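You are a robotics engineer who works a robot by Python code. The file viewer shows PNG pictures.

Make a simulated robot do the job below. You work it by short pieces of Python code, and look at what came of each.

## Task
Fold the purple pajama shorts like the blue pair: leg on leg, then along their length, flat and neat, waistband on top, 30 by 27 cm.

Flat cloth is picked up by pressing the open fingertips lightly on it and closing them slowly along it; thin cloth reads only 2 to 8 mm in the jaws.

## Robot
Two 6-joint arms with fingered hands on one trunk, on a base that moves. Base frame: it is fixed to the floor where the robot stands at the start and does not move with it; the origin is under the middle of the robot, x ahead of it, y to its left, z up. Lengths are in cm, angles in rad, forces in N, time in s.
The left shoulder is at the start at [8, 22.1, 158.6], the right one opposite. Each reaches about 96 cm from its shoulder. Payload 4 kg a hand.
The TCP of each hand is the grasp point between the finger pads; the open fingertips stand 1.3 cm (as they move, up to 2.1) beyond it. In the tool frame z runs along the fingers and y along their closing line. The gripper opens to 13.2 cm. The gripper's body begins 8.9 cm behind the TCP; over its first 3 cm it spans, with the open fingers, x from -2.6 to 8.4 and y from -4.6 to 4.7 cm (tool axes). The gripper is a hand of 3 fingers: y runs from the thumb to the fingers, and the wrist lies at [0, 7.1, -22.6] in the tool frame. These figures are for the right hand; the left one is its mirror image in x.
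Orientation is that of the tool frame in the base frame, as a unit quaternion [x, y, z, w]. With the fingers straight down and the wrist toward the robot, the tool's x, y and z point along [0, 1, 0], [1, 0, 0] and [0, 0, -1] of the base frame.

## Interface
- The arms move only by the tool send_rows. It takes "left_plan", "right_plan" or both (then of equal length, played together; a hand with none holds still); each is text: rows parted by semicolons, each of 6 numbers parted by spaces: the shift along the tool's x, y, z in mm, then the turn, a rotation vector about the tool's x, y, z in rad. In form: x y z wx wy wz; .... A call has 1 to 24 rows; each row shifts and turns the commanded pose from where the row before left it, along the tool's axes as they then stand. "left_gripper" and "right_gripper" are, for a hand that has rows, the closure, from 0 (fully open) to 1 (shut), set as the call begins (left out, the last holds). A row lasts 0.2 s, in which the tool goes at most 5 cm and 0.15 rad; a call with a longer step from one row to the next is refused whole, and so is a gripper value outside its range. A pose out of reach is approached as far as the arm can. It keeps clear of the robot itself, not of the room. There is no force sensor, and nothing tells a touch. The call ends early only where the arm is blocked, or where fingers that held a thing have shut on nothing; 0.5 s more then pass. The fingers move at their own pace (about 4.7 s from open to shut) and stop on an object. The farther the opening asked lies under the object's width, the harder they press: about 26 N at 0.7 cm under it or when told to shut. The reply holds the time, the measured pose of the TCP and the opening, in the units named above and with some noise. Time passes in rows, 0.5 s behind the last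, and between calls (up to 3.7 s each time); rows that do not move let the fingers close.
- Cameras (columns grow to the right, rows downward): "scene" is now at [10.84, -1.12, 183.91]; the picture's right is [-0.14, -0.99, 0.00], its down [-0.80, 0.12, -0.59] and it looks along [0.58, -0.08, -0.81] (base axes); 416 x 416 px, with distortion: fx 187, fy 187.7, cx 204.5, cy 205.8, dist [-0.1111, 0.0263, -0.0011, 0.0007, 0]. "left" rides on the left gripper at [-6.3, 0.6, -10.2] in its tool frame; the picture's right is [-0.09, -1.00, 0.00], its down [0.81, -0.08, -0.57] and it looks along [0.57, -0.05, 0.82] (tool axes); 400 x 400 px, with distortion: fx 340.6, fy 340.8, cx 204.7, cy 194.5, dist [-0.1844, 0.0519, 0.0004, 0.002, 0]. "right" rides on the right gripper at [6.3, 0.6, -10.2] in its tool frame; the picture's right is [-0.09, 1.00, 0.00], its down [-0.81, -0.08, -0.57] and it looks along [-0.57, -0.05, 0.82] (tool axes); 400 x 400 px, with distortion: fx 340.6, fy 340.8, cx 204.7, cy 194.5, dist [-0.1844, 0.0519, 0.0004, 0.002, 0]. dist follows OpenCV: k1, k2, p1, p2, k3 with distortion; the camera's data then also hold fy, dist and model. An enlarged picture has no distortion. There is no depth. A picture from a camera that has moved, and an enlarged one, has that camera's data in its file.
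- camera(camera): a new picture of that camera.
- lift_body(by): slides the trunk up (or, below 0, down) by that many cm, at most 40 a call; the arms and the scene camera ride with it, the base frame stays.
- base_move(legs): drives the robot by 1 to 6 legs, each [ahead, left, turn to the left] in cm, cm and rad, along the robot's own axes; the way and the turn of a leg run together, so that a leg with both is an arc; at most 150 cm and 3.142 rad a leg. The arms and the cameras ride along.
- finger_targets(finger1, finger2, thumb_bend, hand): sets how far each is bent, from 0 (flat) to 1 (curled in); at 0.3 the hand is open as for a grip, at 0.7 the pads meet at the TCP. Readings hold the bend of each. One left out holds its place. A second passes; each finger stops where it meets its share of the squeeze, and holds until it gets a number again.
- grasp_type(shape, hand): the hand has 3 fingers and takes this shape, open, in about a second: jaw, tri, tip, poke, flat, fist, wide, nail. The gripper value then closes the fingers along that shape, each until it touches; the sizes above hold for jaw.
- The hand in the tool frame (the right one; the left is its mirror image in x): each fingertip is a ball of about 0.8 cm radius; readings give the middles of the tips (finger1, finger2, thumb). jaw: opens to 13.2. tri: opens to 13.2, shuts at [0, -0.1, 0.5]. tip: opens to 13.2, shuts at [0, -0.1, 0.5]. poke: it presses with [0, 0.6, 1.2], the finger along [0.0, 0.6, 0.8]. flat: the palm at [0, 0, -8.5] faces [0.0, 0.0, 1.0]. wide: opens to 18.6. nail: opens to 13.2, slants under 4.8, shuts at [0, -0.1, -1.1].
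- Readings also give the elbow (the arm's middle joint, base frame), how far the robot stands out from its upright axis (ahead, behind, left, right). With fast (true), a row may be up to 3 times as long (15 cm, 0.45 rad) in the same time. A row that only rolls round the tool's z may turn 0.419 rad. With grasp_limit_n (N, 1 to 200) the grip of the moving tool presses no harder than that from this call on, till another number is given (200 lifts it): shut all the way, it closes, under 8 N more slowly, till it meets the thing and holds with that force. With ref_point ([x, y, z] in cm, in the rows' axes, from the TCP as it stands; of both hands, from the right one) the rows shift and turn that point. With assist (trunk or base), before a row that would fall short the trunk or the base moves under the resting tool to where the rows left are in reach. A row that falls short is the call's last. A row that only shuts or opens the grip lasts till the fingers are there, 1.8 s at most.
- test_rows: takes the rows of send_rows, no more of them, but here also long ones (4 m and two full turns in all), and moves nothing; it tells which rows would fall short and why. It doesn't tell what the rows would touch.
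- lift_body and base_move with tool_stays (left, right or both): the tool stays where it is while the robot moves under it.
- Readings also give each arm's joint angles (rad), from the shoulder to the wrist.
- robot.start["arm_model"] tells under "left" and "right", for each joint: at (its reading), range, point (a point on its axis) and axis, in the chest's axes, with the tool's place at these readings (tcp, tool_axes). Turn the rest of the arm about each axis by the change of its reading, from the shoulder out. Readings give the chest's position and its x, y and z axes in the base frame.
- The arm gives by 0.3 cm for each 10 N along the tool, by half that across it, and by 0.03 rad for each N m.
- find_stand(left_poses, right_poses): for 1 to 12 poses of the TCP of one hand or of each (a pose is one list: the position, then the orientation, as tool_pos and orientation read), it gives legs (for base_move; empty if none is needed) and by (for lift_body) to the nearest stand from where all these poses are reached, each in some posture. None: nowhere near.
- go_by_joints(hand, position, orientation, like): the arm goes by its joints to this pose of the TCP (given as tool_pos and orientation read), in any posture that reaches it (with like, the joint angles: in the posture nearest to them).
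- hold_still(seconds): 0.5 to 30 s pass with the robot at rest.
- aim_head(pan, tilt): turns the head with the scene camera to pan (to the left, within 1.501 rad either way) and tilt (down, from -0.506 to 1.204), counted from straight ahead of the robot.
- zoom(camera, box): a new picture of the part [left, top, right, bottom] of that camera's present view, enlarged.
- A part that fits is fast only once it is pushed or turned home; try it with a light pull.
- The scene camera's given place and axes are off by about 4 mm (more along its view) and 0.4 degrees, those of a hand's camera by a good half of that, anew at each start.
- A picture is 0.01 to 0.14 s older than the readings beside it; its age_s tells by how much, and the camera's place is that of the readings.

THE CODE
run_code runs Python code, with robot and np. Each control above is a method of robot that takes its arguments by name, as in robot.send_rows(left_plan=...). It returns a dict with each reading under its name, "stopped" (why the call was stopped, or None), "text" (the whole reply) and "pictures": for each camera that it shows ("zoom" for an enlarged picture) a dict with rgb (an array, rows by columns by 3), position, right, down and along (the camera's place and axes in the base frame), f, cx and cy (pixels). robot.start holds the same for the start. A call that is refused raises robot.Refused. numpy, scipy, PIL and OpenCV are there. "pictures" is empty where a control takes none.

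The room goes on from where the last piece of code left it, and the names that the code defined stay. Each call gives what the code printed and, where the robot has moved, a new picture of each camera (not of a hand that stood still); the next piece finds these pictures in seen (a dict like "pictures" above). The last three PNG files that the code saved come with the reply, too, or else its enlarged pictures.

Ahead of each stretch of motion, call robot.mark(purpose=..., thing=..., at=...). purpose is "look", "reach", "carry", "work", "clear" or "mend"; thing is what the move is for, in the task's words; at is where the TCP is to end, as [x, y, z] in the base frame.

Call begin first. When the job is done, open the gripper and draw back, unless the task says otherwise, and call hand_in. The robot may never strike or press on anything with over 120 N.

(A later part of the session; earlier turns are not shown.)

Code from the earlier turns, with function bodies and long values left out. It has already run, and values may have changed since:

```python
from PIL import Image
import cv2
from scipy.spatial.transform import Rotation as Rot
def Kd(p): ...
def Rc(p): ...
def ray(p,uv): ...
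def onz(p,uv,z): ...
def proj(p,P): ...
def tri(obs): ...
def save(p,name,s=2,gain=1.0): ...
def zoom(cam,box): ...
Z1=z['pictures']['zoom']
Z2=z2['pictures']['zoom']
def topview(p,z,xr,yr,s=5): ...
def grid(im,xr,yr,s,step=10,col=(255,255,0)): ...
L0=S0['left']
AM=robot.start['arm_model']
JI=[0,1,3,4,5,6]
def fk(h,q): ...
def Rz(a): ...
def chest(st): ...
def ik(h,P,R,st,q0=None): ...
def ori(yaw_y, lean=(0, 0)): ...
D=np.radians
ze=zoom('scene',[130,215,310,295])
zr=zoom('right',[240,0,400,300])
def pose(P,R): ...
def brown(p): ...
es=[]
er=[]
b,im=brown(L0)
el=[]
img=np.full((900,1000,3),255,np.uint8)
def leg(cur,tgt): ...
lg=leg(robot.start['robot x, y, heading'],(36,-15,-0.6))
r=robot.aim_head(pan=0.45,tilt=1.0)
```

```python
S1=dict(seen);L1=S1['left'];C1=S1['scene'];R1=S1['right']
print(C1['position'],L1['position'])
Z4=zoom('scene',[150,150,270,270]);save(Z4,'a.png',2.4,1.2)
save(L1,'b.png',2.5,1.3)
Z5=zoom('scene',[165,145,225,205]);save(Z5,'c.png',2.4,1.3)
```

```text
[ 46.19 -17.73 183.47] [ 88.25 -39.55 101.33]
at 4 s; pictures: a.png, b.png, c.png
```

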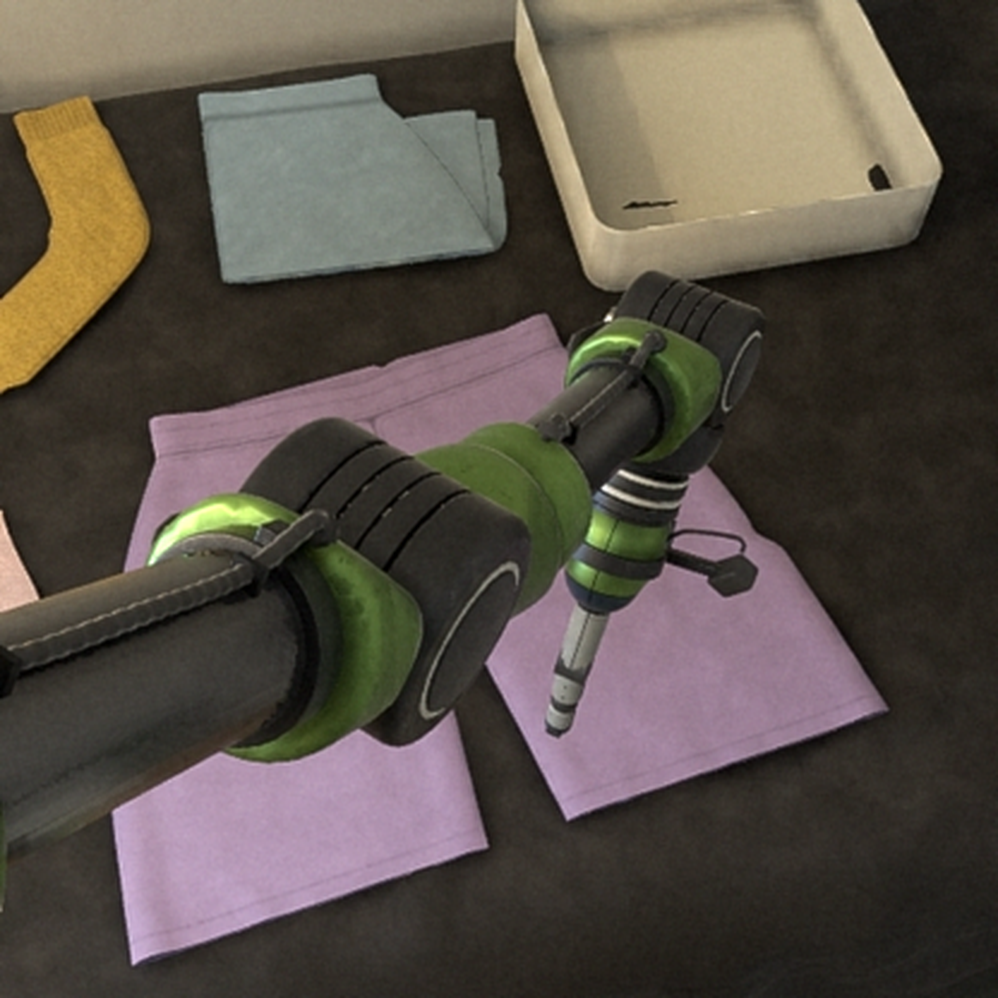

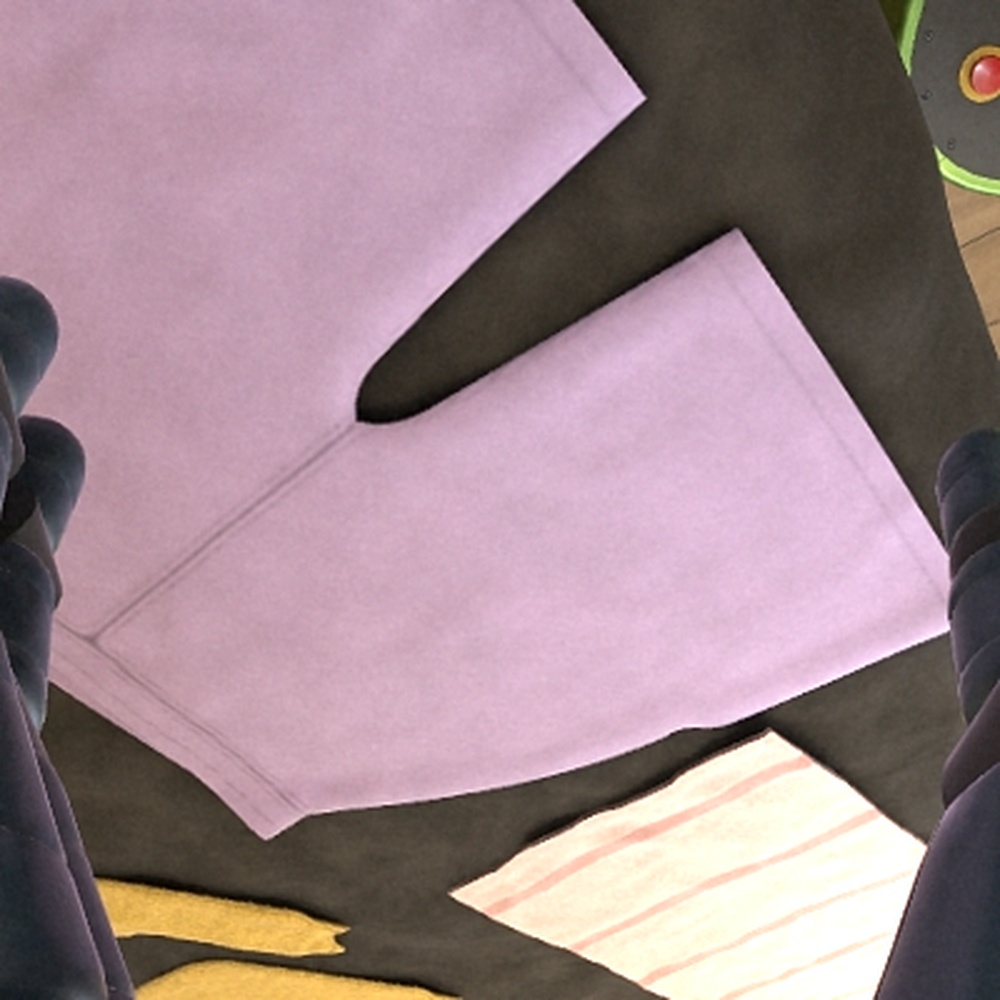

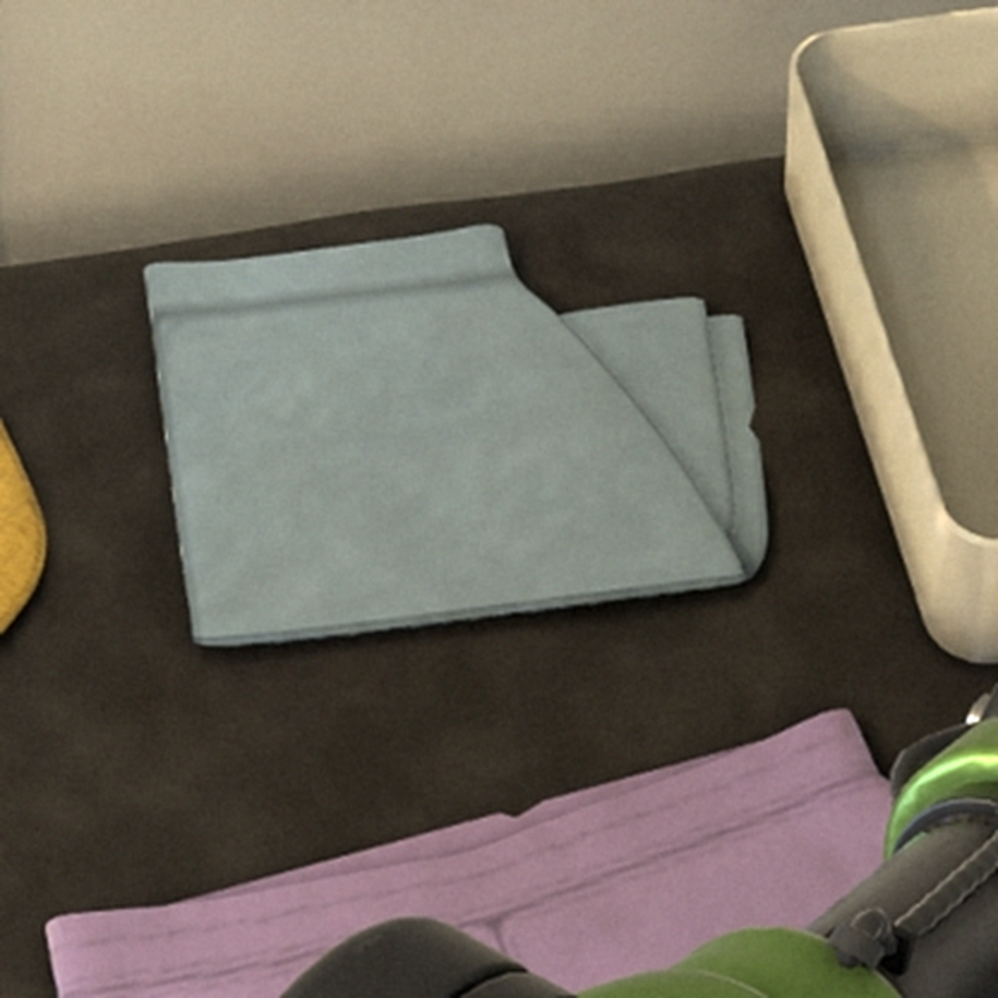

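```python
def px(uv,s): return (np.array(uv,float)+.5)/s-.5
O={'WL':[(Z1,px((167,396),2.4)),(Z4,px((150,418),2.4)),(L1,px((268,839),2.5))],
'WR':[(Z1,px((499,319),2.4)),(Z4,px((547,314),2.4))],
'HLo':[(Z1,px((180,799),2.4)),(Z4,px((133,964),2.4))],
'HLi':[(Z1,px((473,713),2.4)),(Z4,px((489,848),2.4)),(L1,px((738,228),2.5))],
'HRi':[(Z1,px((541,694),2.4)),(Z4,px((567,820),2.4)),(L1,px((646,99),2.5))],
'HRo':[(Z1,px((808,610),2.4)),(Z4,px((888,709),2.4))],
'CR':[(Z1,px((434,557),2.4)),(L1,px((357,420),2.5))],
'seam':[(Z1,px((356,400),2.4)),(Z4,px((373,420),2.4)),(L1,px((94,641),2.5))],
'towNR':[(Z1,px((130,672),2.4)),(L1,px((770,731),2.5))],
'towFR':[(Z1,px((39,461),2.4)),(L1,px((450,893),2.5))],
'bl_fl':[(Z2,(90,122)),(Z5,px((145,266),2.4))],'bl_fr':[(Z2,(218,109)),(Z5,px((501,225),2.4))],
'bl_nl':[(Z2,(116,240)),(Z5,px((195,642),2.4))],'bl_hem':[(Z2,(305,138)),(Z5,px((742,315),2.4))],'bl_nr':[(Z2,(312,220)),(Z5,px((748,580),2.4))]}
for k,o in O.items():
    X,e=tri(o);print(k,X.round(1),e,[onz(p,uv,68.2)[:2].round(1).tolist() for p,uv in o])
print('sil',[[onz(L1,px(uv,2.5),h).round(1).tolist() for h in (66,60,50)] for uv in [(880,5),(935,150),(965,270),(998,390)]])
xr,yr=(50,175),(-75,25)
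Image.fromarray(grid(topview(Z4,68.2,xr,yr,8),xr,yr,8)).save('a.png')
xr,yr=(55,140),(-55,25)
Image.fromarray(grid(np.clip(topview(L1,68.2,xr,yr,11)*1.4,0,255).astype(np.uint8),xr,yr,11)).save('b.png')
Z6=zoom('scene',[150,230,290,370]);save(Z6,'c.png',2.4,1.8)
```

```text
WL [127.9  -0.9  68.7] [0.39, 0.19, 0.54] [[127.8, -0.9], [128.1, -0.7], [129.3, 0.0]]
WR [136.3 -39.2  66.6] [0.01, 0.01] [[134.5, -38.7], [135.0, -38.9]]
HLo [79.1  2.2 66.8] [0.1, 0.1] [[78.2, 2.1], [78.7, 2.1]]
HLi [ 84.7 -25.5  66.4] [0.22, 0.31, 0.53] [[83.3, -25.2], [83.8, -25.5], [85.2, -25.8]]
HRi [ 86.  -32.1  66.2] [0.39, 0.16, 0.54] [[84.5, -31.9], [85.2, -31.9], [86.4, -32.1]]
HRo [ 91.4 -60.2  66.5] [0.06, 0.06] [[90.3, -59.5], [90.8, -59.6]]
CR [103.7 -25.3  66.7] [0.59, 0.59] [[101.9, -25.1], [103.6, -25.5]]
seam [125.  -21.   68.2] [0.49, 0.03, 0.46] [[124.3, -20.9], [125.0, -21.0], [125.7, -20.8]]
towNR [93.6  5.7 67.3] [0.5, 0.5] [[92.4, 5.5], [93.9, 5.1]]
towFR [121.6  13.1  67.4] [0.41, 0.41] [[120.3, 13.0], [121.4, 12.4]]
bl_fl [170.9  -7.1  66.7] [0.15, 0.15] [[168.7, -7.1], [169.4, -7.1]]
bl_fr [171.6 -26.4  66.5] [0.2, 0.2] [[169.0, -26.1], [169.9, -26.1]]
bl_nl [144.8  -8.2  66.4] [0.13, 0.13] [[142.7, -8.2], [143.4, -8.3]]
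bl_hem [164.3 -38.4  65.3] [0.11, 0.11] [[160.5, -37.6], [161.5, -37.8]]
bl_nr [145.5 -35.8  65.9] [0.05, 0.05] [[142.8, -35.1], [143.6, -35.4]]
sil [[[76.5, -30.9, 66.0], [74.5, -29.5, 60.0], [71.2, -27.1, 50.0]], [[76.0, -24.4, 66.0], [73.9, -21.8, 60.0], [70.5, -17.5, 50.0]], [[76.1, -18.4, 66.0], [74.0, -14.8, 60.0], [70.6, -8.8, 50.0]], [[75.8, -11.2, 66.0], [73.7, -6.4, 60.0], [70.2, 1.6, 50.0]]]
at 4 s; pictures: a.png, b.png, c.png
```

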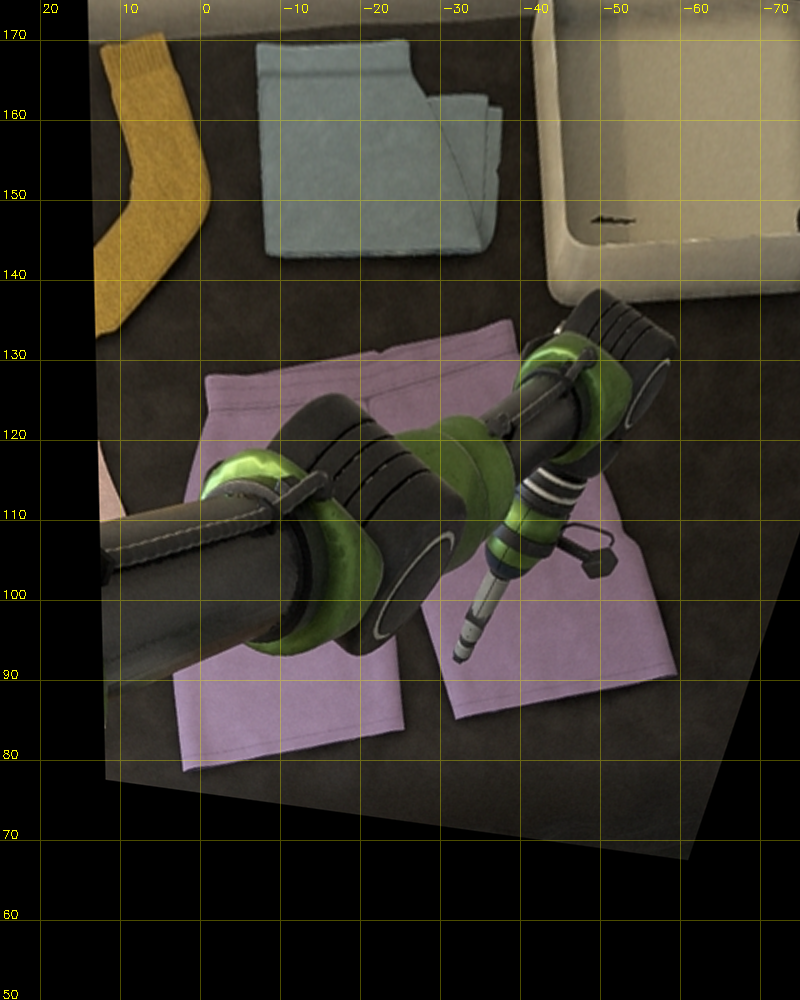

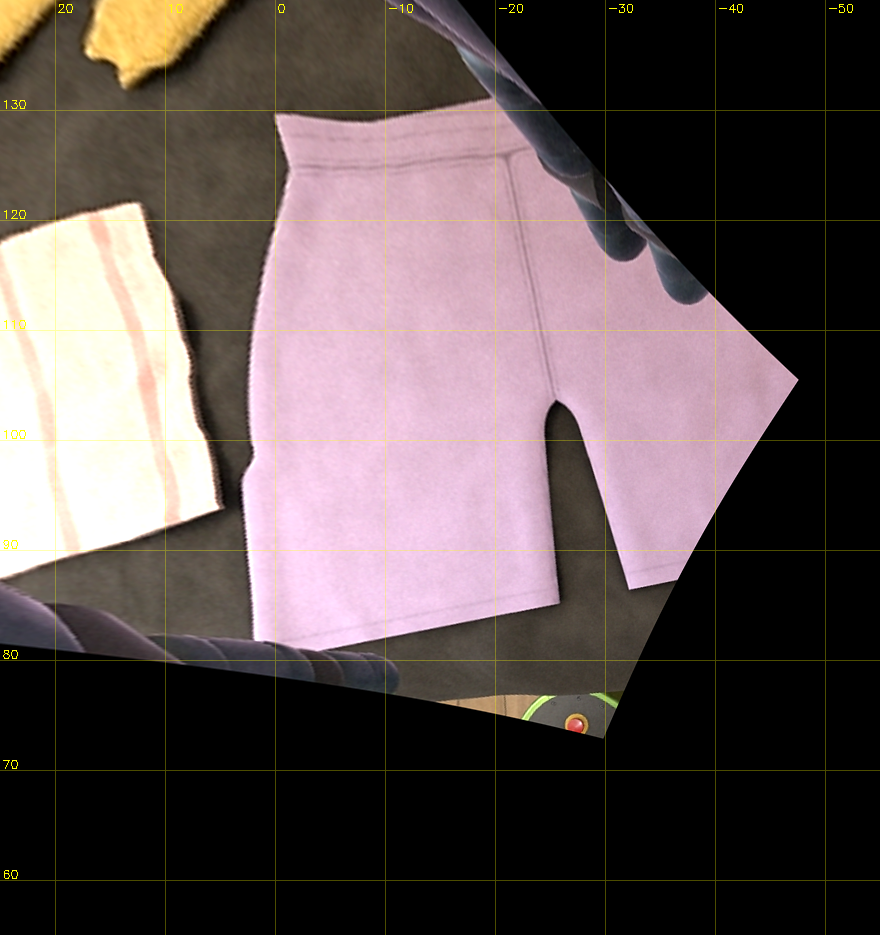

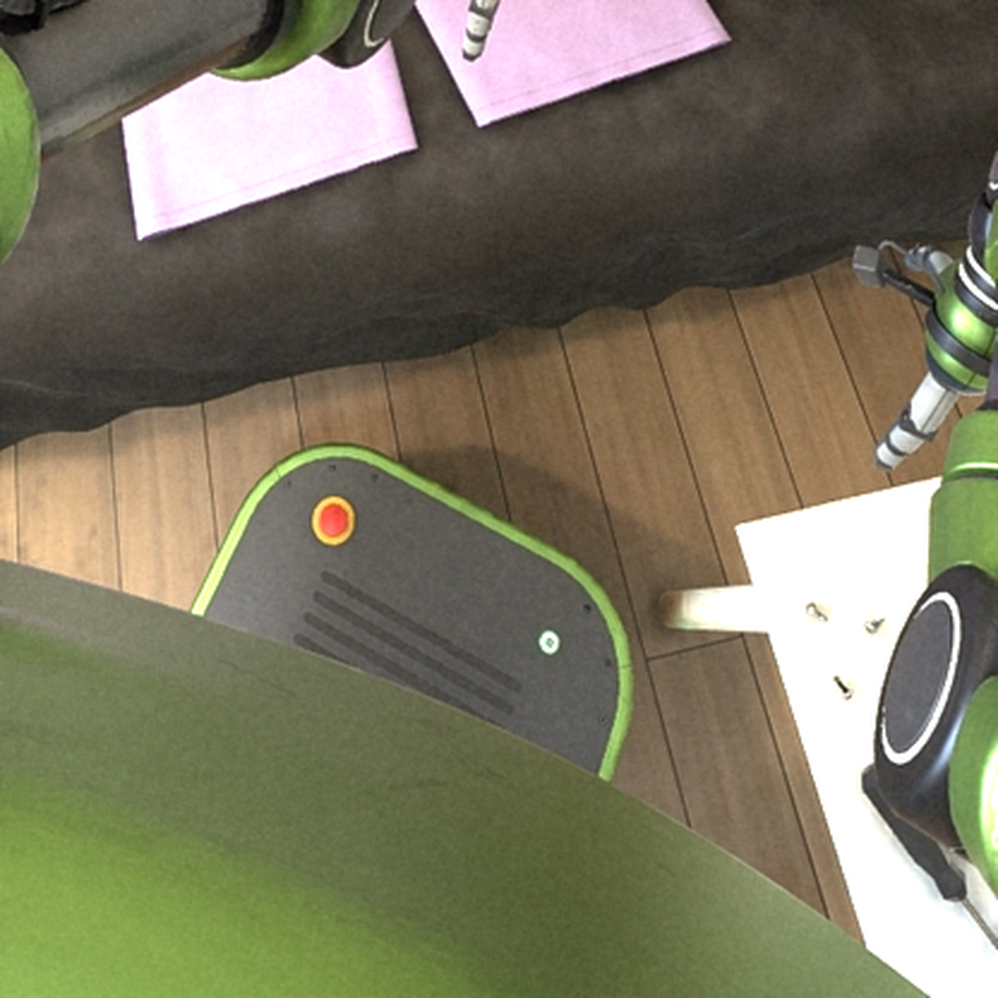

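```python
for nm,uv,h in [('front corner',(350,443),23),('right corner',(634,690),23),('leg foot',(660,610),0),('cover',(330,372),15),('tablecorner',(737,525),73)]:
    print(nm,onz(Z6,px(uv,2.4),h).round(1))
print('tree',onz(R1,(290,365),74).round(1))
print('tray',[onz(Z4,px(uv,2.4),66).round(1).tolist() for uv in [(587,278),(610,291),(900,247)]],tri([(Z1,px((560,240),2.4)),(Z4,px((612,229),2.4))]))
def ikb(h,P,R,st,q0=None):
    best=None
    c,Rb=chest(st);pl=Rb.T@(np.array(P)-c)-np.array(AM[h]['point'][1]);a=np.arctan2(pl[1],pl[0])*(1 if h=='left' else -1)
    for s in ([q0] if q0 is not None else [[a,.9,0,.6,q5,q6,q7] for q5 in(-.8,0,.8) for q6 in (-1.2,) for q7 in(-2,0,2)]):
        q,e,pts=ik(h,P,R,st,s)
        if best is None or e<best[1]-1e-3: best=(q,e,pts)
        if e<0.02:break
    return best
for st in [(41.5,-17,-0.75,108),(41.5,-17,-0.9,108),(41.5,-17,-1.0,108),(41.5,-17,-0.9,102)]:
    print(st)
    for yaw in (100,115,130):
      for lean in (0,8,15):
        yv=np.array([np.cos(D(yaw-90)),np.sin(D(yaw-90))])
        q,e,pts=ikb('left',(133,-37,68),ori(D(yaw),D(lean)*yv),st)
        print('  L',yaw,lean,round(e,1),q.round(2),pts[3].round(0))
    for yaw in (-80,100):
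        q,e,pts=ikb('right',(94,-56,68),ori(D(yaw)),st);print('  R',yaw,round(e,1),q.round(2),pts[3].round(0))
```

```text
front corner [ 63.5 -15.   23. ]
right corner [ 35.  -43.1  23. ]
leg foot [ 41.2 -52.1   0. ]
cover [ 73.1 -13.2  15. ]
tablecorner [ 47.9 -46.1  73. ]
tree [ 42.7 -96.   74. ]
tray [[140.6, -44.0, 66.0], [138.7, -46.0, 66.0], [140.2, -76.1, 66.0]] (array([138.66909186, -45.5798154 ,  75.17054277]), [0.2, 0.2])
(41.5, -17, -0.75, 108)
  L 100 0 2.2 [ 0.42  1.22  0.    0.21  0.68 -1.07  1.85] [ 97. -18.  99.]
  L 100 8 0.4 [ 0.4   1.22  0.    0.21  0.63 -1.02  1.82] [ 97. -19.  99.]
  L 100 15 0.0 [ 0.38  1.01  0.    0.62  0.52 -1.1   1.91] [ 94. -19.  91.]
  L 115 0 1.2 [ 0.4   1.22  0.    0.21  0.59 -0.94  2.12] [ 97. -19.  99.]
  L 115 8 0.0 [ 0.37  1.13  0.    0.4   0.46 -0.96  2.18] [ 96. -19.  96.]
  L 115 15 0.0 [ 0.34  0.98  0.    0.68  0.34 -1.    2.23] [ 93. -19.  90.]
  L 130 0 0.5 [ 0.38  1.22  0.    0.21  0.43 -0.83  2.44] [ 97. -19.  99.]
  L 130 8 0.0 [ 0.34  1.08  0.    0.49  0.25 -0.9   2.54] [ 95. -20.  94.]
  L 130 15 0.0 [ 0.31  1.    0.    0.65  0.11 -0.92  2.58] [ 93. -21.  91.]
  R -80 0.2 [-0.38  0.97  0.    0.72  0.66 -2.01  1.22] [ 63. -51.  90.]
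  R 100 0.0 [-0.58  0.73  0.    1.19 -0.65 -1.62 -2.05] [ 60. -43.  83.]
(41.5, -17, -0.9, 108)
  L 100 0 0.7 [ 0.61  1.22  0.    0.21  0.67 -1.15  1.84] [ 99. -20.  99.]
  L 100 8 0.0 [ 0.59  1.01  0.    0.64  0.58 -1.23  1.93] [ 96. -20.  91.]
  L 100 15 0.0 [ 0.57  0.88  0.    0.87  0.52 -1.22  1.94] [ 94. -20.  87.]
  L 115 0 0.0 [ 0.59  1.11  0.    0.45  0.55 -1.11  2.18] [ 97. -20.  95.]
  L 115 8 0.0 [ 0.56  0.95  0.    0.76  0.44 -1.14  2.23] [ 95. -20.  89.]
  L 115 15 0.0 [ 0.53  0.86  0.    0.91  0.34 -1.12  2.23] [ 93. -21.  87.]
  L 130 0 0.0 [ 0.57  1.01  0.    0.64 -2.75  1.06 -0.63] [ 96. -20.  92.]
  L 130 8 0.0 [ 0.53  0.93  0.    0.8   0.25 -1.06  2.54] [ 94. -21.  89.]
  L 130 15 0.0 [ 0.5   0.87  0.    0.9   0.13 -1.04  2.55] [ 92. -22.  87.]
  R -80 0.6 [-0.53  1.23  0.    0.21 -2.54  1.78 -2.1 ] [ 63. -50.  99.]
  R 100 0.0 [-0.71  0.84  0.    0.97 -0.64 -1.54 -2.  ] [ 59. -43.  86.]
(41.5, -17, -1.0, 108)
  L 100 0 0.0 [ 0.74  1.15  0.    0.37  0.66 -1.25  1.88] [ 99. -21.  96.]
  L 100 8 0.0 [ 0.72  0.94  0.    0.78  0.58 -1.31  1.94] [ 96. -21.  89.]
  L 100 15 0.0 [ 0.7   0.83  0.    0.97  0.52 -1.28  1.93] [ 93. -21.  86.]
  L 115 0 0.0 [ 0.72  1.01  0.    0.65  0.54 -1.21  2.21] [ 97. -21.  91.]
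  L 115 8 0.0 [ 0.69  0.89  0.    0.88  0.44 -1.21  2.23] [ 95. -21.  87.]
  L 115 15 0.0 [ 0.66  0.81  0.    1.01  0.35 -1.17  2.22] [ 93. -22.  85.]
  L 130 0 0.0 [ 0.7   0.94  0.    0.78  0.39 -1.14  2.51] [ 96. -21.  89.]
  L 130 8 0.0 [ 0.66  0.87  0.    0.92  0.26 -1.12  2.52] [ 94. -22.  87.]
  L 130 15 0.0 [ 0.62  0.81  0.    1.    0.15 -1.1   2.53] [ 92. -23.  85.]
  R -80 2.0 [-0.62  1.23  0.    0.21 -2.55  1.74 -2.12] [ 61. -49.  99.]
  R 100 0.0 [-0.8   0.93  0.    0.8  -0.64 -1.46 -1.96] [ 59. -42.  89.]
(41.5, -17, -0.9, 102)
  L 100 0 0.0 [ 0.61  1.23  0.    0.37  0.64 -1.3   1.96] [ 99. -20.  93.]
  L 100 8 0.0 [ 0.59  1.02  0.    0.79  0.56 -1.37  2.02] [ 96. -20.  86.]
  L 100 15 0.0 [ 0.57  0.92  0.    0.98  0.5  -1.35  2.01] [ 94. -20.  82.]
  L 115 0 0.0 [ 0.59  1.09  0.    0.65  0.52 -1.27  2.28] [ 97. -20.  88.]
  L 115 8 0.0 [ 0.56  0.98  0.    0.88  0.41 -1.28  2.29] [ 95. -21.  84.]
  L 115 15 0.0 [ 0.53  0.9   0.    1.01  0.32 -1.25  2.28] [ 93. -21.  82.]
  L 130 0 0.0 [ 0.57  1.03  0.    0.78 -2.78  1.21 -0.57] [ 96. -21.  86.]
  L 130 8 0.0 [ 0.53  0.96  0.    0.91  0.23 -1.2   2.58] [ 95. -21.  84.]
  L 130 15 0.0 [ 0.5   0.91  0.    1.    0.12 -1.18  2.57] [ 93. -22.  82.]
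  R -80 0.0 [-0.53  1.39  0.    0.03 -2.54  1.8  -2.09] [ 64. -51.  99.]
  R 100 0.0 [-0.71  0.89  0.    1.06 -0.65 -1.65 -2.08] [ 60. -43.  81.]
at 4 s; pictures: none, as the robot has not moved
```

```python
from scipy.spatial.transform import Slerp
def hd(a): return np.array([np.cos(D(a)),np.sin(D(a)),0.])
def orl(yaw,lean=0,toward=0): return ori(D(yaw),D(lean)*hd(toward)[:2])
def segd(a,b,c,d):
    t=np.linspace(0,1,12)[:,None];A=a+(b-a)*t;B=c+(d-c)*t
    return np.min(np.linalg.norm(A[:,None]-B[None],axis=2))
def caps(h,pts,P,R):
    sx=-1 if h=='left' else 1
    return [(pts[1],pts[3],6.5),(pts[3],pts[5],5.5),(pts[5],pts[6],5),(pts[6],P-9*R[:,2],4.7),(P-9*R[:,2],P,2.8),(P-11*R[:,2],P-11*R[:,2]+sx*6.5*R[:,0],2.2)]
def check(seq,verbose=True):
    ql=qr=None;out=[]
    for (PL,RL,PR,RR,st) in seq:
        ql,el,pl=ikb('left',PL,RL,st,ql);qr,er,pr=ikb('right',PR,RR,st,qr)
        cl=caps('left',pl,np.array(PL),RL);cr=caps('right',pr,np.array(PR),RR)
        dd=min(segd(a,b,c,d)-r1-r2 for a,b,r1 in cl for c,d,r2 in cr)
        c,Rb=chest(st);dt=[min(segd(a+(b-a)*(0.4 if i==0 else 0),b,c+[0,0,5],c-[0,0,45])-r1-13 for i,(a,b,r1) in enumerate(cc)) for cc in(cl,cr)]
        if verbose: print('L %.1f'%el,ql[JI].round(1),pl[3].round(0),'| R %.1f'%er,qr[JI].round(1),pr[3].round(0),'gap %.0f trunk %.0f %.0f'%(dd,*dt))
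        out.append((el,er,dd))
    return out
def arc(P0,P1,h,th):
    P0=np.array(P0,float);P1=np.array(P1,float);s=(1-np.cos(th))/2
    P=P0+(P1-P0)*s;P[2]+=h*np.sin(th);return P
def keyR(keys,th):
    return Slerp([k[0] for k in keys],Rot.from_matrix([k[1] for k in keys]))(th).as_matrix()
KL=[(0,orl(125,3,35)),(90,orl(105,20,-50)),(180,orl(85,36,-80))]
KR=[(0,orl(-120)),(90,orl(-85,32,5)),(180,orl(-50,38,-45))]
def fold1(th): return arc((133,-36.6,68),(127,-5,70),14,D(th)),keyR(KL,th),arc((94.6,-56.3,68),(84,-1.3,70),24,D(th)),keyR(KR,th)
A=(42,-17,-0.9,111)
print('A');check([(*fold1(t),A) for t in range(0,121,15)])
for B in [(42,12,-0.6,111),(44,8,-0.35,111),(42,18,-0.9,111)]:
    print(B);check([(*fold1(t),B) for t in range(75,181,15)])
```

```text
A
L 0.0 [ 0.6  1.   0.7  0.4 -1.   2.4] [ 96. -20.  93.] | R 0.0 [-0.5  0.9  0.8  0.7 -1.6  1.7] [ 59. -49.  91.] gap 27 trunk 15 5
L 0.0 [ 0.6  0.9  0.9  0.5 -1.2  2.4] [ 95. -19.  91.] | R 0.0 [-0.5  0.9  1.   0.7 -1.7  1.8] [ 58. -49.  89.] gap 25 trunk 15 5
L 0.0 [ 0.6  0.9  1.   0.5 -1.3  2.3] [ 94. -18.  90.] | R 0.0 [-0.5  0.8  1.3  0.8 -1.8  1.8] [ 58. -48.  88.] gap 23 trunk 15 4
L 0.0 [ 0.7  0.8  1.2  0.6 -1.4  2.3] [ 94. -16.  89.] | R 0.0 [-0.6  0.8  1.5  0.8 -1.9  1.8] [ 58. -46.  88.] gap 21 trunk 15 4
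L 0.0 [ 0.8  0.8  1.3  0.7 -1.5  2.2] [ 94. -14.  88.] | R 0.0 [-0.7  0.8  1.6  0.9 -2.   1.9] [ 58. -44.  87.] gap 19 trunk 15 3
L 0.0 [ 0.8  0.8  1.4  0.8 -1.5  2.1] [ 93. -12.  87.] | R 0.0 [-0.8  0.7  1.8  0.9 -2.   1.9] [ 58. -41.  86.] gap 15 trunk 15 2
L 0.0 [ 0.9  0.8  1.4  0.9 -1.6  2.1] [93. -9. 86.] | R 0.0 [-0.9  0.7  1.9  0.8 -2.   1.9] [ 57. -37.  85.] gap 10 trunk 15 0
L 0.0 [ 1.   0.7  1.4  1.  -1.7  2. ] [93. -6. 86.] | R 0.2 [-1.1  0.7  1.9  0.6 -2.   1.8] [ 57. -32.  86.] gap 3 trunk 15 -2
L 0.0 [ 1.1  0.7  1.3  1.1 -1.7  1.9] [92. -4. 86.] | R 0.6 [-1.3  0.7  1.8  0.5 -2.   1.8] [ 56. -27.  86.] gap -3 trunk 15 -5
(42, 12, -0.6, 111)
L 2.1 [ 0.   1.3  0.2  0.7 -0.7  2.1] [ 93.   6. 106.] | R 4.0 [ 0.1  0.7  1.7  1.1 -2.   1.6] [ 58. -28.  86.] gap 29 trunk 13 10
L 0.0 [ 0.1  1.2  0.4  0.7 -0.9  2.1] [ 93.   8. 102.] | R 3.9 [-0.   0.6  1.9  1.2 -2.   1.6] [ 57. -24.  83.] gap 27 trunk 13 9
L 0.0 [ 0.2  1.1  0.8  0.8 -1.1  2.1] [92. 11. 96.] | R 5.6 [-0.2  0.5  2.1  1.1 -2.   1.6] [ 56. -20.  80.] gap 23 trunk 13 7
L 0.0 [ 0.2  1.   0.9  0.9 -1.2  2. ] [92. 14. 93.] | R 6.6 [-0.4  0.4  2.2  0.8 -2.   1.6] [ 54. -15.  78.] gap 19 trunk 13 5
L 0.0 [ 0.3  0.9  1.   1.  -1.3  1.9] [91. 16. 90.] | R 6.6 [-0.6  0.3  2.3  0.6 -2.   1.5] [ 51. -11.  76.] gap 14 trunk 13 3
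L 0.0 [ 0.4  0.8  0.9  1.1 -1.3  1.8] [91. 18. 89.] | R 5.6 [-0.8  0.2  2.2  0.3 -2.   1.4] [49. -9. 76.] gap 9 trunk 13 2
L 0.0 [ 0.4  0.8  0.8  1.2 -1.4  1.6] [91. 19. 89.] | R 4.1 [-0.9  0.2  2.1  0.2 -2.   1.3] [47. -7. 75.] gap 7 trunk 13 0
L 0.0 [ 0.4  0.9  0.6  1.3 -1.4  1.4] [92. 20. 91.] | R 2.3 [-1.   0.2  1.9  0.  -2.   1.2] [47. -7. 75.] gap 8 trunk 14 -0
(44, 8, -0.35, 111)
L 3.4 [-0.2  1.3  0.2  0.7 -0.7  2. ] [ 91.   6. 106.] | R 5.6 [ 0.3  0.5  2.1  1.3 -2.   1.8] [ 61. -30.  80.] gap 28 trunk 10 10
L 1.0 [-0.1  1.3  0.2  0.8 -0.8  1.9] [ 92.   8. 106.] | R 5.1 [ 0.3  0.4  2.2  1.3 -2.   1.8] [ 60. -27.  79.] gap 27 trunk 11 9
L 0.5 [-0.1  1.4  0.   1.  -0.9  1.7] [ 93.  11. 109.] | R 6.7 [ 0.1  0.3  2.4  1.1 -2.   1.8] [ 59. -22.  77.] gap 23 trunk 11 7
L 1.6 [-0.   1.4  0.   1.1 -1.   1.6] [ 94.  13. 108.] | R 7.4 [-0.2  0.2  2.5  0.8 -2.   1.7] [ 55. -17.  75.] gap 18 trunk 12 5
L 2.0 [ 0.1  1.3  0.   1.2 -1.1  1.5] [ 95.  15. 106.] | R 7.0 [-0.5  0.1  2.5  0.5 -2.   1.6] [ 52. -14.  74.] gap 15 trunk 13 4
L 1.8 [ 0.1  1.3  0.   1.3 -1.2  1.3] [ 95.  17. 104.] | R 5.9 [-0.7  0.1  2.4  0.3 -2.   1.5] [ 50. -13.  74.] gap 13 trunk 13 2
L 0.9 [ 0.1  1.2  0.   1.3 -1.3  1.2] [ 95.  19. 102.] | R 4.5 [-0.8  0.1  2.3  0.1 -2.   1.5] [ 50. -13.  74.] gap 13 trunk 13 2
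L 0.4 [ 0.2  1.1  0.2  1.4 -1.3  1.2] [94. 20. 97.] | R 2.8 [-0.9  0.1  2.1  0.  -2.   1.4] [ 49. -12.  74.] gap 11 trunk 13 1
(42, 18, -0.9, 111)
L 0.0 [ 0.3  1.3  0.2  0.7 -0.8  2.1] [ 96.   5. 106.] | R 1.7 [-0.2  1.   1.1  1.  -2.   1.3] [ 56. -24.  95.] gap 29 trunk 15 9
L 0.0 [ 0.4  1.   0.8  0.7 -1.1  2.2] [94.  8. 95.] | R 2.8 [-0.3  0.9  1.5  1.1 -2.   1.4] [ 55. -20.  89.] gap 27 trunk 15 8
L 0.0 [ 0.5  0.9  1.   0.8 -1.2  2.2] [94. 11. 92.] | R 4.6 [-0.4  0.7  1.7  1.  -2.   1.4] [ 54. -16.  85.] gap 24 trunk 14 6
L 0.0 [ 0.5  0.8  1.1  0.9 -1.3  2.1] [93. 14. 89.] | R 5.9 [-0.5  0.6  1.9  0.8 -2.   1.4] [ 52. -11.  82.] gap 20 trunk 14 4
L 0.0 [ 0.6  0.8  1.2  1.  -1.3  2. ] [92. 17. 87.] | R 6.1 [-0.7  0.5  2.   0.6 -2.   1.3] [50. -6. 79.] gap 15 trunk 14 2
L 0.0 [ 0.6  0.7  1.2  1.1 -1.4  1.9] [91. 18. 86.] | R 5.3 [-0.9  0.4  2.   0.4 -2.   1.2] [47. -3. 78.] gap 10 trunk 14 1
L 0.0 [ 0.7  0.7  1.1  1.2 -1.4  1.7] [91. 20. 85.] | R 3.8 [-1.   0.3  1.9  0.2 -2.   1.1] [46. -1. 77.] gap 7 trunk 14 -1
L 0.0 [ 0.7  0.7  0.9  1.3 -1.4  1.5] [92. 20. 86.] | R 1.6 [-1.   0.3  1.8  0.1 -2.   1. ] [45.  0. 77.] gap 7 trunk 14 -2
at 4 s; pictures: none, as the robot has not moved
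```

```python
KR=[(0,orl(85)),(90,orl(105,25,-30)),(180,orl(130,38,-50))]
A=(42,-17,-0.9,113)
print('A');check([(*fold1(t),A) for t in range(0,106,15)])
for B in [(42,14,-0.6,113),(42,14,-0.6,120),(42,20,-0.8,118)]:
    print(B);check([(*fold1(t),B) for t in range(75,181,15)])
KR=[(0,orl(-120)),(90,orl(-100,35,10)),(180,orl(-75,42,-35))]
print('other family')
for B in [(42,14,-0.6,122),(42,18,-0.8,124)]:
    print(B);check([(*fold1(t),B) for t in range(75,181,15)])
```

```text
A
L 0.0 [ 0.6  1.   0.6  0.4 -1.   2.4] [ 96. -20.  95.] | R 0.0 [-0.7  0.9  0.7 -0.7 -1.5 -1.7] [ 62. -43.  94.] gap 17 trunk 15 3
L 0.0 [ 0.6  0.9  0.8  0.5 -1.1  2.3] [ 95. -19.  93.] | R 0.0 [-0.7  0.8  1.  -0.7 -1.6 -1.8] [ 60. -42.  91.] gap 16 trunk 15 2
L 0.0 [ 0.6  0.9  1.   0.5 -1.2  2.3] [ 94. -18.  91.] | R 0.0 [-0.8  0.8  1.2 -0.8 -1.7 -1.9] [ 59. -40.  90.] gap 15 trunk 15 1
L 0.0 [ 0.7  0.8  1.1  0.6 -1.3  2.2] [ 94. -16.  90.] | R 0.0 [-0.9  0.8  1.4 -0.8 -1.8 -2. ] [ 59. -38.  89.] gap 13 trunk 15 0
L 0.0 [ 0.8  0.8  1.3  0.7 -1.4  2.2] [ 93. -14.  89.] | R 0.0 [-1.   0.8  1.6 -0.9 -1.9 -2. ] [ 58. -35.  89.] gap 9 trunk 15 -1
L 0.0 [ 0.8  0.8  1.3  0.8 -1.5  2.1] [ 93. -12.  88.] | R 0.0 [-1.1  0.8  1.6 -1.  -1.9 -2.1] [ 58. -31.  88.] gap 4 trunk 15 -3
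L 0.0 [ 0.9  0.7  1.4  0.9 -1.6  2. ] [92. -9. 88.] | R 0.0 [-1.3  0.7  1.7 -1.1 -1.9 -2. ] [ 56. -27.  88.] gap -2 trunk 15 -6
L 0.0 [ 1.   0.7  1.4  1.  -1.7  2. ] [92. -7. 88.] | R 0.0 [-1.4  0.8  1.6 -1.2 -1.9 -2. ] [ 55. -23.  89.] gap -8 trunk 15 -9
(42, 14, -0.6, 113)
L 3.1 [ 0.   1.3  0.2  0.7 -0.7  2. ] [ 92.   7. 107.] | R 0.0 [-0.3  0.7  1.9 -0.7 -1.7 -2.4] [ 61. -17.  86.] gap 21 trunk 12 7
L 0.5 [ 0.1  1.3  0.2  0.8 -0.8  1.9] [ 93.   9. 107.] | R 0.0 [-0.4  0.6  2.  -0.7 -1.7 -2.4] [ 59. -13.  84.] gap 18 trunk 13 5
L 1.0 [ 0.1  1.4  0.   1.  -0.9  1.7] [ 95.  11. 110.] | R 0.0 [-0.6  0.5  2.1 -0.9 -1.7 -2.4] [58. -9. 82.] gap 14 trunk 14 3
L 2.2 [ 0.2  1.4  0.   1.1 -1.   1.6] [ 96.  14. 109.] | R 0.0 [-0.8  0.4  2.1 -1.  -1.7 -2.4] [55. -6. 80.] gap 10 trunk 14 2
L 2.7 [ 0.3  1.3  0.   1.2 -1.1  1.5] [ 97.  16. 107.] | R 0.0 [-0.9  0.3  2.1 -1.1 -1.7 -2.3] [51. -4. 79.] gap 8 trunk 15 -0
L 2.4 [ 0.3  1.3  0.   1.3 -1.2  1.3] [ 97.  18. 105.] | R 0.0 [-1.   0.2  2.  -1.2 -1.6 -2.2] [48. -3. 78.] gap 7 trunk 15 -2
L 1.5 [ 0.4  1.2  0.   1.4 -1.3  1.2] [ 97.  19. 103.] | R 0.0 [-1.1  0.2  1.9 -1.3 -1.6 -2. ] [45. -4. 77.] gap 10 trunk 15 -2
L 0.0 [ 0.4  1.1  0.1  1.4 -1.3  1.1] [ 96.  20. 100.] | R 0.0 [-1.2  0.1  1.8 -1.3 -1.5 -1.9] [43. -4. 76.] gap 14 trunk 15 -3
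(42, 14, -0.6, 120)
L 4.3 [ 0.   1.2  0.2  0.8 -0.6  1.9] [ 91.   7. 110.] | R 0.0 [-0.3  0.5  1.8 -0.6 -1.6 -2.3] [ 57. -16.  90.] gap 21 trunk 12 6
L 1.6 [ 0.1  1.2  0.2  0.9 -0.7  1.8] [ 93.   9. 110.] | R 0.0 [-0.4  0.4  2.  -0.7 -1.6 -2.3] [ 55. -13.  88.] gap 18 trunk 13 5
L 0.0 [ 0.1  1.1  0.4  1.  -0.9  1.8] [ 93.  12. 108.] | R 0.0 [-0.6  0.4  2.1 -0.9 -1.6 -2.3] [53. -9. 86.] gap 14 trunk 13 3
L 0.0 [ 0.2  1.   0.6  1.  -1.   1.8] [ 92.  15. 102.] | R 0.0 [-0.8  0.3  2.1 -1.  -1.6 -2.2] [50. -7. 85.] gap 10 trunk 13 2
L 0.0 [ 0.3  0.9  0.7  1.1 -1.1  1.7] [ 91.  17. 100.] | R 0.0 [-0.9  0.2  2.  -1.1 -1.6 -2.1] [47. -5. 84.] gap 6 trunk 13 -0
L 0.0 [ 0.3  0.9  0.6  1.2 -1.2  1.5] [91. 19. 99.] | R 0.0 [-1.   0.2  1.9 -1.2 -1.6 -2. ] [45. -5. 84.] gap 6 trunk 13 -1
L 0.2 [ 0.4  1.   0.2  1.4 -1.2  1.2] [ 94.  20. 104.] | R 0.0 [-1.1  0.1  1.8 -1.3 -1.5 -1.9] [43. -5. 83.] gap 12 trunk 14 -2
L 2.0 [ 0.4  1.   0.2  1.4 -1.2  1. ] [ 93.  20. 102.] | R 0.0 [-1.2  0.1  1.6 -1.3 -1.5 -1.7] [42. -5. 83.] gap 16 trunk 14 -3
(42, 20, -0.8, 118)
L 3.2 [ 0.2  1.2  0.2  0.8 -0.6  2. ] [ 93.   8. 109.] | R 0.0 [-0.4  0.7  1.6 -0.6 -1.4 -2.3] [ 57. -13.  92.] gap 22 trunk 14 6
L 0.5 [ 0.2  1.2  0.2  0.9 -0.7  1.9] [ 94.  10. 110.] | R 0.0 [-0.5  0.6  1.8 -0.6 -1.5 -2.3] [55. -9. 89.] gap 19 trunk 14 5
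L 1.2 [ 0.3  1.3  0.   1.1 -0.8  1.7] [ 96.  12. 112.] | R 0.0 [-0.6  0.5  1.9 -0.7 -1.5 -2.3] [53. -5. 87.] gap 16 trunk 15 3
L 2.4 [ 0.4  1.3  0.   1.2 -0.9  1.5] [ 97.  14. 111.] | R 0.0 [-0.8  0.4  2.  -0.9 -1.5 -2.3] [50. -2. 85.] gap 13 trunk 15 2
L 2.8 [ 0.4  1.2  0.   1.2 -1.1  1.4] [ 98.  17. 110.] | R 0.0 [-0.9  0.3  2.  -1.  -1.5 -2.2] [46.  1. 83.] gap 11 trunk 16 -0
L 2.4 [ 0.5  1.2  0.   1.3 -1.1  1.2] [ 98.  19. 108.] | R 0.0 [-1.   0.2  1.9 -1.1 -1.4 -2.1] [43.  2. 82.] gap 11 trunk 16 -1
L 1.3 [ 0.5  1.1  0.   1.4 -1.2  1.1] [ 98.  20. 105.] | R 0.0 [-1.1  0.2  1.8 -1.2 -1.4 -2. ] [41.  2. 82.] gap 14 trunk 16 -2
L 0.2 [ 0.6  1.   0.2  1.4 -1.2  1.1] [ 96.  21. 100.] | R 0.0 [-1.2  0.1  1.6 -1.3 -1.3 -1.8] [39.  2. 81.] gap 17 trunk 15 -3
other family
(42, 14, -0.6, 122)
L 4.7 [ 0.   1.2  0.2  0.9 -0.5  1.9] [ 91.   8. 111.] | R 0.0 [ 0.1  0.6  1.6 -2.   1.9 -1.6] [ 55. -25.  94.] gap 29 trunk 12 10
L 2.0 [ 0.1  1.2  0.2  1.  -0.7  1.8] [ 92.   9. 111.] | R 0.0 [ 0.   0.5  1.8 -2.   1.9 -1.6] [ 53. -21.  91.] gap 28 trunk 12 8
L 0.3 [ 0.1  1.2  0.2  1.1 -0.8  1.6] [ 93.  12. 111.] | R 0.0 [-0.1  0.4  2.  -2.1  1.9 -1.6] [ 52. -17.  89.] gap 26 trunk 13 6
L 0.6 [ 0.2  1.2  0.   1.2 -0.9  1.4] [ 95.  14. 113.] | R 0.0 [-0.3  0.3  2.1 -2.3  1.9 -1.6] [ 49. -13.  87.] gap 23 trunk 14 5
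L 0.8 [ 0.3  1.2  0.   1.3 -1.   1.3] [ 95.  16. 112.] | R 0.0 [-0.5  0.2  2.2 -2.5  1.8 -1.6] [ 46. -10.  86.] gap 20 trunk 14 4
L 0.2 [ 0.3  1.1  0.   1.4 -1.1  1.1] [ 95.  18. 110.] | R 0.0 [-0.7  0.1  2.1 -2.7  1.7 -1.6] [43. -8. 85.] gap 19 trunk 14 3
L 0.9 [ 0.4  1.   0.2  1.4 -1.2  1.1] [ 94.  20. 105.] | R 0.0 [-0.8  0.   2.  -2.9  1.6 -1.7] [41. -8. 85.] gap 17 trunk 14 2
L 2.7 [ 0.4  0.9  0.2  1.4 -1.2  1. ] [ 93.  20. 103.] | R 2.0 [-0.8 -0.   1.9 -2.9  1.4 -1.8] [39. -8. 84.] gap 19 trunk 14 2
(42, 18, -0.8, 124)
L 3.6 [ 0.2  1.2  0.2  0.9 -0.5  1.9] [ 93.   7. 112.] | R 0.0 [-0.1  0.8  1.2 -2.1  1.9 -1.8] [ 54. -23. 100.] gap 30 trunk 13 9
L 1.0 [ 0.3  1.2  0.2  1.  -0.7  1.8] [ 94.   9. 112.] | R 0.0 [-0.1  0.6  1.5 -2.   1.9 -1.8] [ 51. -19.  96.] gap 29 trunk 14 8
L 0.6 [ 0.3  1.2  0.   1.2 -0.8  1.5] [ 96.  11. 115.] | R 0.0 [-0.3  0.5  1.7 -2.1  1.9 -1.7] [ 50. -14.  93.] gap 27 trunk 15 6
L 1.6 [ 0.4  1.2  0.   1.2 -0.9  1.4] [ 97.  14. 114.] | R 0.0 [-0.4  0.4  1.9 -2.3  1.9 -1.7] [ 47. -10.  90.] gap 23 trunk 15 4
L 1.7 [ 0.5  1.2  0.   1.3 -1.   1.3] [ 97.  16. 112.] | R 0.0 [-0.6  0.3  2.  -2.5  1.8 -1.8] [45. -6. 89.] gap 21 trunk 16 3
L 1.1 [ 0.5  1.1  0.   1.4 -1.1  1.1] [ 97.  18. 110.] | R 0.0 [-0.7  0.2  2.  -2.6  1.7 -1.8] [42. -4. 88.] gap 20 trunk 16 2
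L 0.1 [ 0.6  1.   0.2  1.4 -1.2  1.1] [ 95.  20. 106.] | R 0.0 [-0.8  0.1  1.9 -2.8  1.5 -1.8] [39. -3. 87.] gap 18 trunk 15 1
L 2.1 [ 0.6  0.9  0.2  1.4 -1.2  1. ] [ 94.  20. 104.] | R 0.9 [-0.9  0.1  1.7 -2.9  1.4 -1.9] [38. -3. 87.] gap 20 trunk 15 1
at 4 s; pictures: none, as the robot has not moved
```

```python
G={}
for h in('left','right'):
    m=AM[h];pt=np.array(m['point']);ax=np.array(m['axis']);at=np.array(m['at']);TA=np.array(m['tool_axes']).T
    u=pt[3]-pt[1];f=pt[5]-pt[3];el=lambda v:np.arctan2(v[2],np.hypot(v[0],v[1]))
    G[h]=dict(S=pt[1],l1=np.linalg.norm(u),l2=np.linalg.norm(f),e1=el(u),e2=el(f),az=np.arctan2(u[1],u[0]),w=TA.T@(pt[5]-np.array(m['tcp'])),at=at,ax=ax,TA=TA,s=1 if h=='left' else -1,
              efa=el(pt[5]-pt[4]),r7=TA.T@(pt[6]-pt[5])/np.linalg.norm(pt[6]-pt[5]))
def aik(h,P,R,st):
    g=G[h];c,Rb=chest(st);W=Rb.T@(np.array(P)+R@g['w']-c)-g['S'];Rl=Rb.T@R
    d=np.linalg.norm(W);az=np.arctan2(W[1],W[0]);e=np.arcsin(W[2]/d);dd=min(d,g['l1']+g['l2']-1e-6)
    a1=np.arccos((g['l1']**2+dd**2-g['l2']**2)/(2*g['l1']*dd));a2=np.arccos((g['l2']**2+dd**2-g['l1']**2)/(2*g['l2']*dd))
    e1=e-a1;e2=e+a2;q=g['at'].copy()
    q[0]+=g['s']*(az-g['az']);q[1]+=e1-g['e1'];q[3]+=(e2-e1)-(g['e2']-g['e1'])
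    dv=lambda el:np.array([np.cos(el)*np.cos(az),np.cos(el)*np.sin(az),np.sin(el)])
    ef=e2+g['efa']-g['e2'];fa=dv(ef);r7=Rl@g['r7']
    q[5]=-np.arccos(np.clip(fa@r7,-1,1))
    side=np.array([-np.sin(az),np.cos(az),0]);dn=np.cross(side,fa)
    q[4]=-g['s']*np.arctan2(r7@side,r7@dn)
    n=np.cross(fa,r7);n/=np.linalg.norm(n)
    q[6]=-g['s']*np.arctan2(np.cross(n,Rl[:,0])@r7,n@Rl[:,0])
    S=c+Rb@g['S'];E=S+Rb@dv(e1)*g['l1'];Ww=np.array(P)+R@g['w']
    return q,g['l1']+g['l2']-d,np.array([S,S,S,E,E,Ww,Ww+7*R@g['r7']])
for h,P,R in(('left',(133,-36.6,68),orl(125,3,35)),('right',(94.6,-56.3,68),orl(-120)),('right',(94.6,-56.3,68),orl(85))):
    print(aik(h,P,R,A)[0].round(2),ikb(h,P,R,A)[0].round(2))
def margins(PL,RL,PR,RR,st):
    ql,ml,pl=aik('left',PL,RL,st);qr,mr,pr=aik('right',PR,RR,st)
    cl=caps('left',pl,np.array(PL),RL);cr=caps('right',pr,np.array(PR),RR)
    dd=min(segd(a,b,c,d)-r1-r2 for a,b,r1 in cl[:4] for c,d,r2 in cr[1:4])
    c,Rb=chest(st);dt=min(segd(a+(b-a)*(0.4 if i==0 else 0),b,c+[0,0,5],c-[0,0,45])-r1-11 for cc in(cl,cr) for i,(a,b,r1) in enumerate(cc[:2]))
    jm=lambda q:min(1.8675-abs(q[0]),q[1]+1.15,2.5656-q[3],2.862-abs(q[4]),2.007-abs(q[5]),3.0-abs(q[6]),abs(q[5])-0.15)
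    return dict(reachL=ml,reachR=mr,jL=jm(ql),jR=jm(qr),gap=dd,trunk=dt,ql=ql,qr=qr,EL=pl[3],ER=pr[3])
def show(seq):
    for s in seq:
        m=margins(*s);print('L r%.1f j%.2f'%(m['reachL'],m['jL']),m['ql'][JI].round(1),m['EL'].round(0),'|R r%.1f j%.2f'%(m['reachR'],m['jR']),m['qr'][JI].round(1),m['ER'].round(0),'gap %.0f tr %.0f'%(m['gap'],m['trunk']))
def score(seq):
    v=[]
    for s in seq:
        m=margins(*s);v.append(min(m['reachL']/1.5,m['reachR']/1.5,m['jL']/0.1,m['jR']/0.1,m['gap']/5,(m['trunk']+1)/2))
    return min(v)
def xmax(y,ph): return 74.5-0.05*y-3.5-(12.5*np.cos(ph-0.05)+13*abs(np.sin(ph-0.05))+11)
for KRn in ([(0,orl(85)),(90,orl(105,25,-30)),(180,orl(130,38,-50))],[(0,orl(-120)),(90,orl(-110,35,10)),(180,orl(-95,42,-35))]):
    KR=KRn;KL=[(0,orl(125,3,35)),(90,orl(110,22,-30)),(180,orl(100,36,-65))];res=[]
    for y in range(0,31,5):
        for ph in(-0.9,-0.7,-0.5,-0.3):
            for zc in(110,115,120,125):
                st=(xmax(y,ph),y,ph,zc);res.append((round(score([(*fold1(t),st) for t in (90,120,150,180)]),2),np.round(st,1).tolist()))
    res.sort(reverse=True);print(res[:6]);show([(*fold1(t),res[0][1]) for t in range(60,181,20)])
```

```text
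[ 0.57  0.98  0.    0.57  0.43 -0.97  2.35] [ 0.57  0.98  0.    0.57  0.43 -0.97  2.35]
[-0.51  0.91  0.    0.69  0.69 -1.51  1.69] [-0.51  0.91  0.    0.69  0.69 -1.51  1.69]
[-0.72  0.93  0.    0.66 -0.7  -1.52 -1.66] [-0.72  0.93  0.    0.66 -0.69 -1.52 -1.66]
[(np.float64(0.14), [40.9, 25.0, -0.9, 110.0]), (np.float64(0.0), [42.0, 10.0, -0.5, 110.0]), (np.float64(-0.08), [42.0, 10.0, -0.5, 115.0]), (np.float64(-0.13), [41.2, 15.0, -0.7, 110.0]), (np.float64(-0.16), [41.2, 15.0, -0.7, 115.0]), (np.float64(-0.17), [41.2, 15.0, -0.7, 120.0])]
L r-8.1 j0.49 [ 0.2  1.4  0.2  0.3 -0.7  2.5] [ 91.   8. 106.] |R r4.1 j0.73 [-0.3  1.1  0.9 -0.5 -1.3 -2.3] [ 59. -14.  98.] gap 23 tr 10
L r-2.5 j0.52 [ 0.2  1.4  0.2  0.5 -0.7  2.3] [ 93.   9. 106.] |R r12.4 j0.55 [-0.4  0.9  1.4 -0.5 -1.5 -2.4] [ 57. -10.  91.] gap 21 tr 8
L r2.5 j0.71 [ 0.3  1.1  0.7  0.5 -0.9  2.3] [92. 13. 96.] |R r19.4 j0.47 [-0.6  0.8  1.7 -0.6 -1.5 -2.4] [56. -4. 86.] gap 19 tr 6
L r6.1 j0.77 [ 0.4  0.9  1.   0.6 -1.   2.2] [91. 17. 90.] |R r23.9 j0.46 [-0.8  0.6  1.9 -0.8 -1.5 -2.4] [53.  1. 82.] gap 14 tr 4
L r8.0 j0.88 [ 0.5  0.8  1.2  0.8 -1.1  2.1] [90. 20. 86.] |R r25.7 j0.53 [-0.9  0.5  2.  -0.9 -1.5 -2.4] [49.  5. 78.] gap 8 tr 2
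L r8.0 j0.92 [ 0.5  0.7  1.2  1.  -1.1  2. ] [89. 23. 84.] |R r24.5 j0.65 [-1.   0.3  1.9 -1.  -1.4 -2.3] [43.  7. 75.] gap 4 tr 0
L r6.1 j0.90 [ 0.6  0.7  1.   1.2 -1.   1.7] [88. 24. 83.] |R r20.9 j0.77 [-1.1  0.2  1.8 -1.2 -1.2 -2.1] [39.  7. 74.] gap 6 tr 0
[(np.float64(1.66), [41.2, 20.0, -0.9, 115.0]), (np.float64(1.16), [41.5, 10.0, -0.7, 115.0]), (np.float64(1.12), [42.3, 5.0, -0.5, 115.0]), (np.float64(1.12), [41.5, 10.0, -0.7, 120.0]), (np.float64(1.11), [41.4, 15.0, -0.9, 120.0]), (np.float64(1.1), [41.4, 15.0, -0.9, 115.0])]
L r-5.4 j0.50 [ 0.2  1.3  0.2  0.4 -0.7  2.4] [ 93.   4. 108.] |R r-0.3 j0.36 [-0.1  1.4  0.2  1.  -1.6  1.1] [ 56. -26. 112.] gap 30 tr 13
L r-0.0 j0.49 [ 0.3  1.3  0.2  0.6 -0.6  2.2] [ 94.   6. 108.] |R r8.3 j0.18 [-0.2  0.9  1.2  1.1 -1.8  1.5] [ 53. -21.  96.] gap 28 tr 11
L r4.5 j0.76 [ 0.4  0.9  0.9  0.6 -1.   2.2] [91. 11. 96.] |R r16.8 j0.18 [-0.3  0.7  1.6  1.1 -1.8  1.7] [ 51. -16.  89.] gap 24 tr 9
L r7.6 j0.85 [ 0.5  0.8  1.1  0.7 -1.   2.2] [90. 15. 91.] |R r23.6 j0.18 [-0.5  0.5  1.9  0.9 -1.8  1.7] [ 50. -10.  85.] gap 20 tr 6
L r8.8 j0.93 [ 0.5  0.7  1.2  0.9 -1.1  2. ] [88. 18. 88.] |R r27.1 j0.24 [-0.7  0.4  2.   0.7 -1.8  1.7] [46. -4. 82.] gap 15 tr 5
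L r8.1 j0.92 [ 0.6  0.6  1.2  1.1 -1.1  1.8] [87. 20. 87.] |R r26.8 j0.40 [-0.8  0.2  2.   0.5 -1.6  1.6] [41. -1. 79.] gap 11 tr 3
L r5.5 j0.92 [ 0.6  0.6  1.   1.3 -1.1  1.6] [87. 21. 87.] |R r23.3 j0.61 [-0.9  0.1  1.9  0.3 -1.4  1.5] [38.  0. 78.] gap 11 tr 2
at 4 s; pictures: none, as the robot has not moved
```

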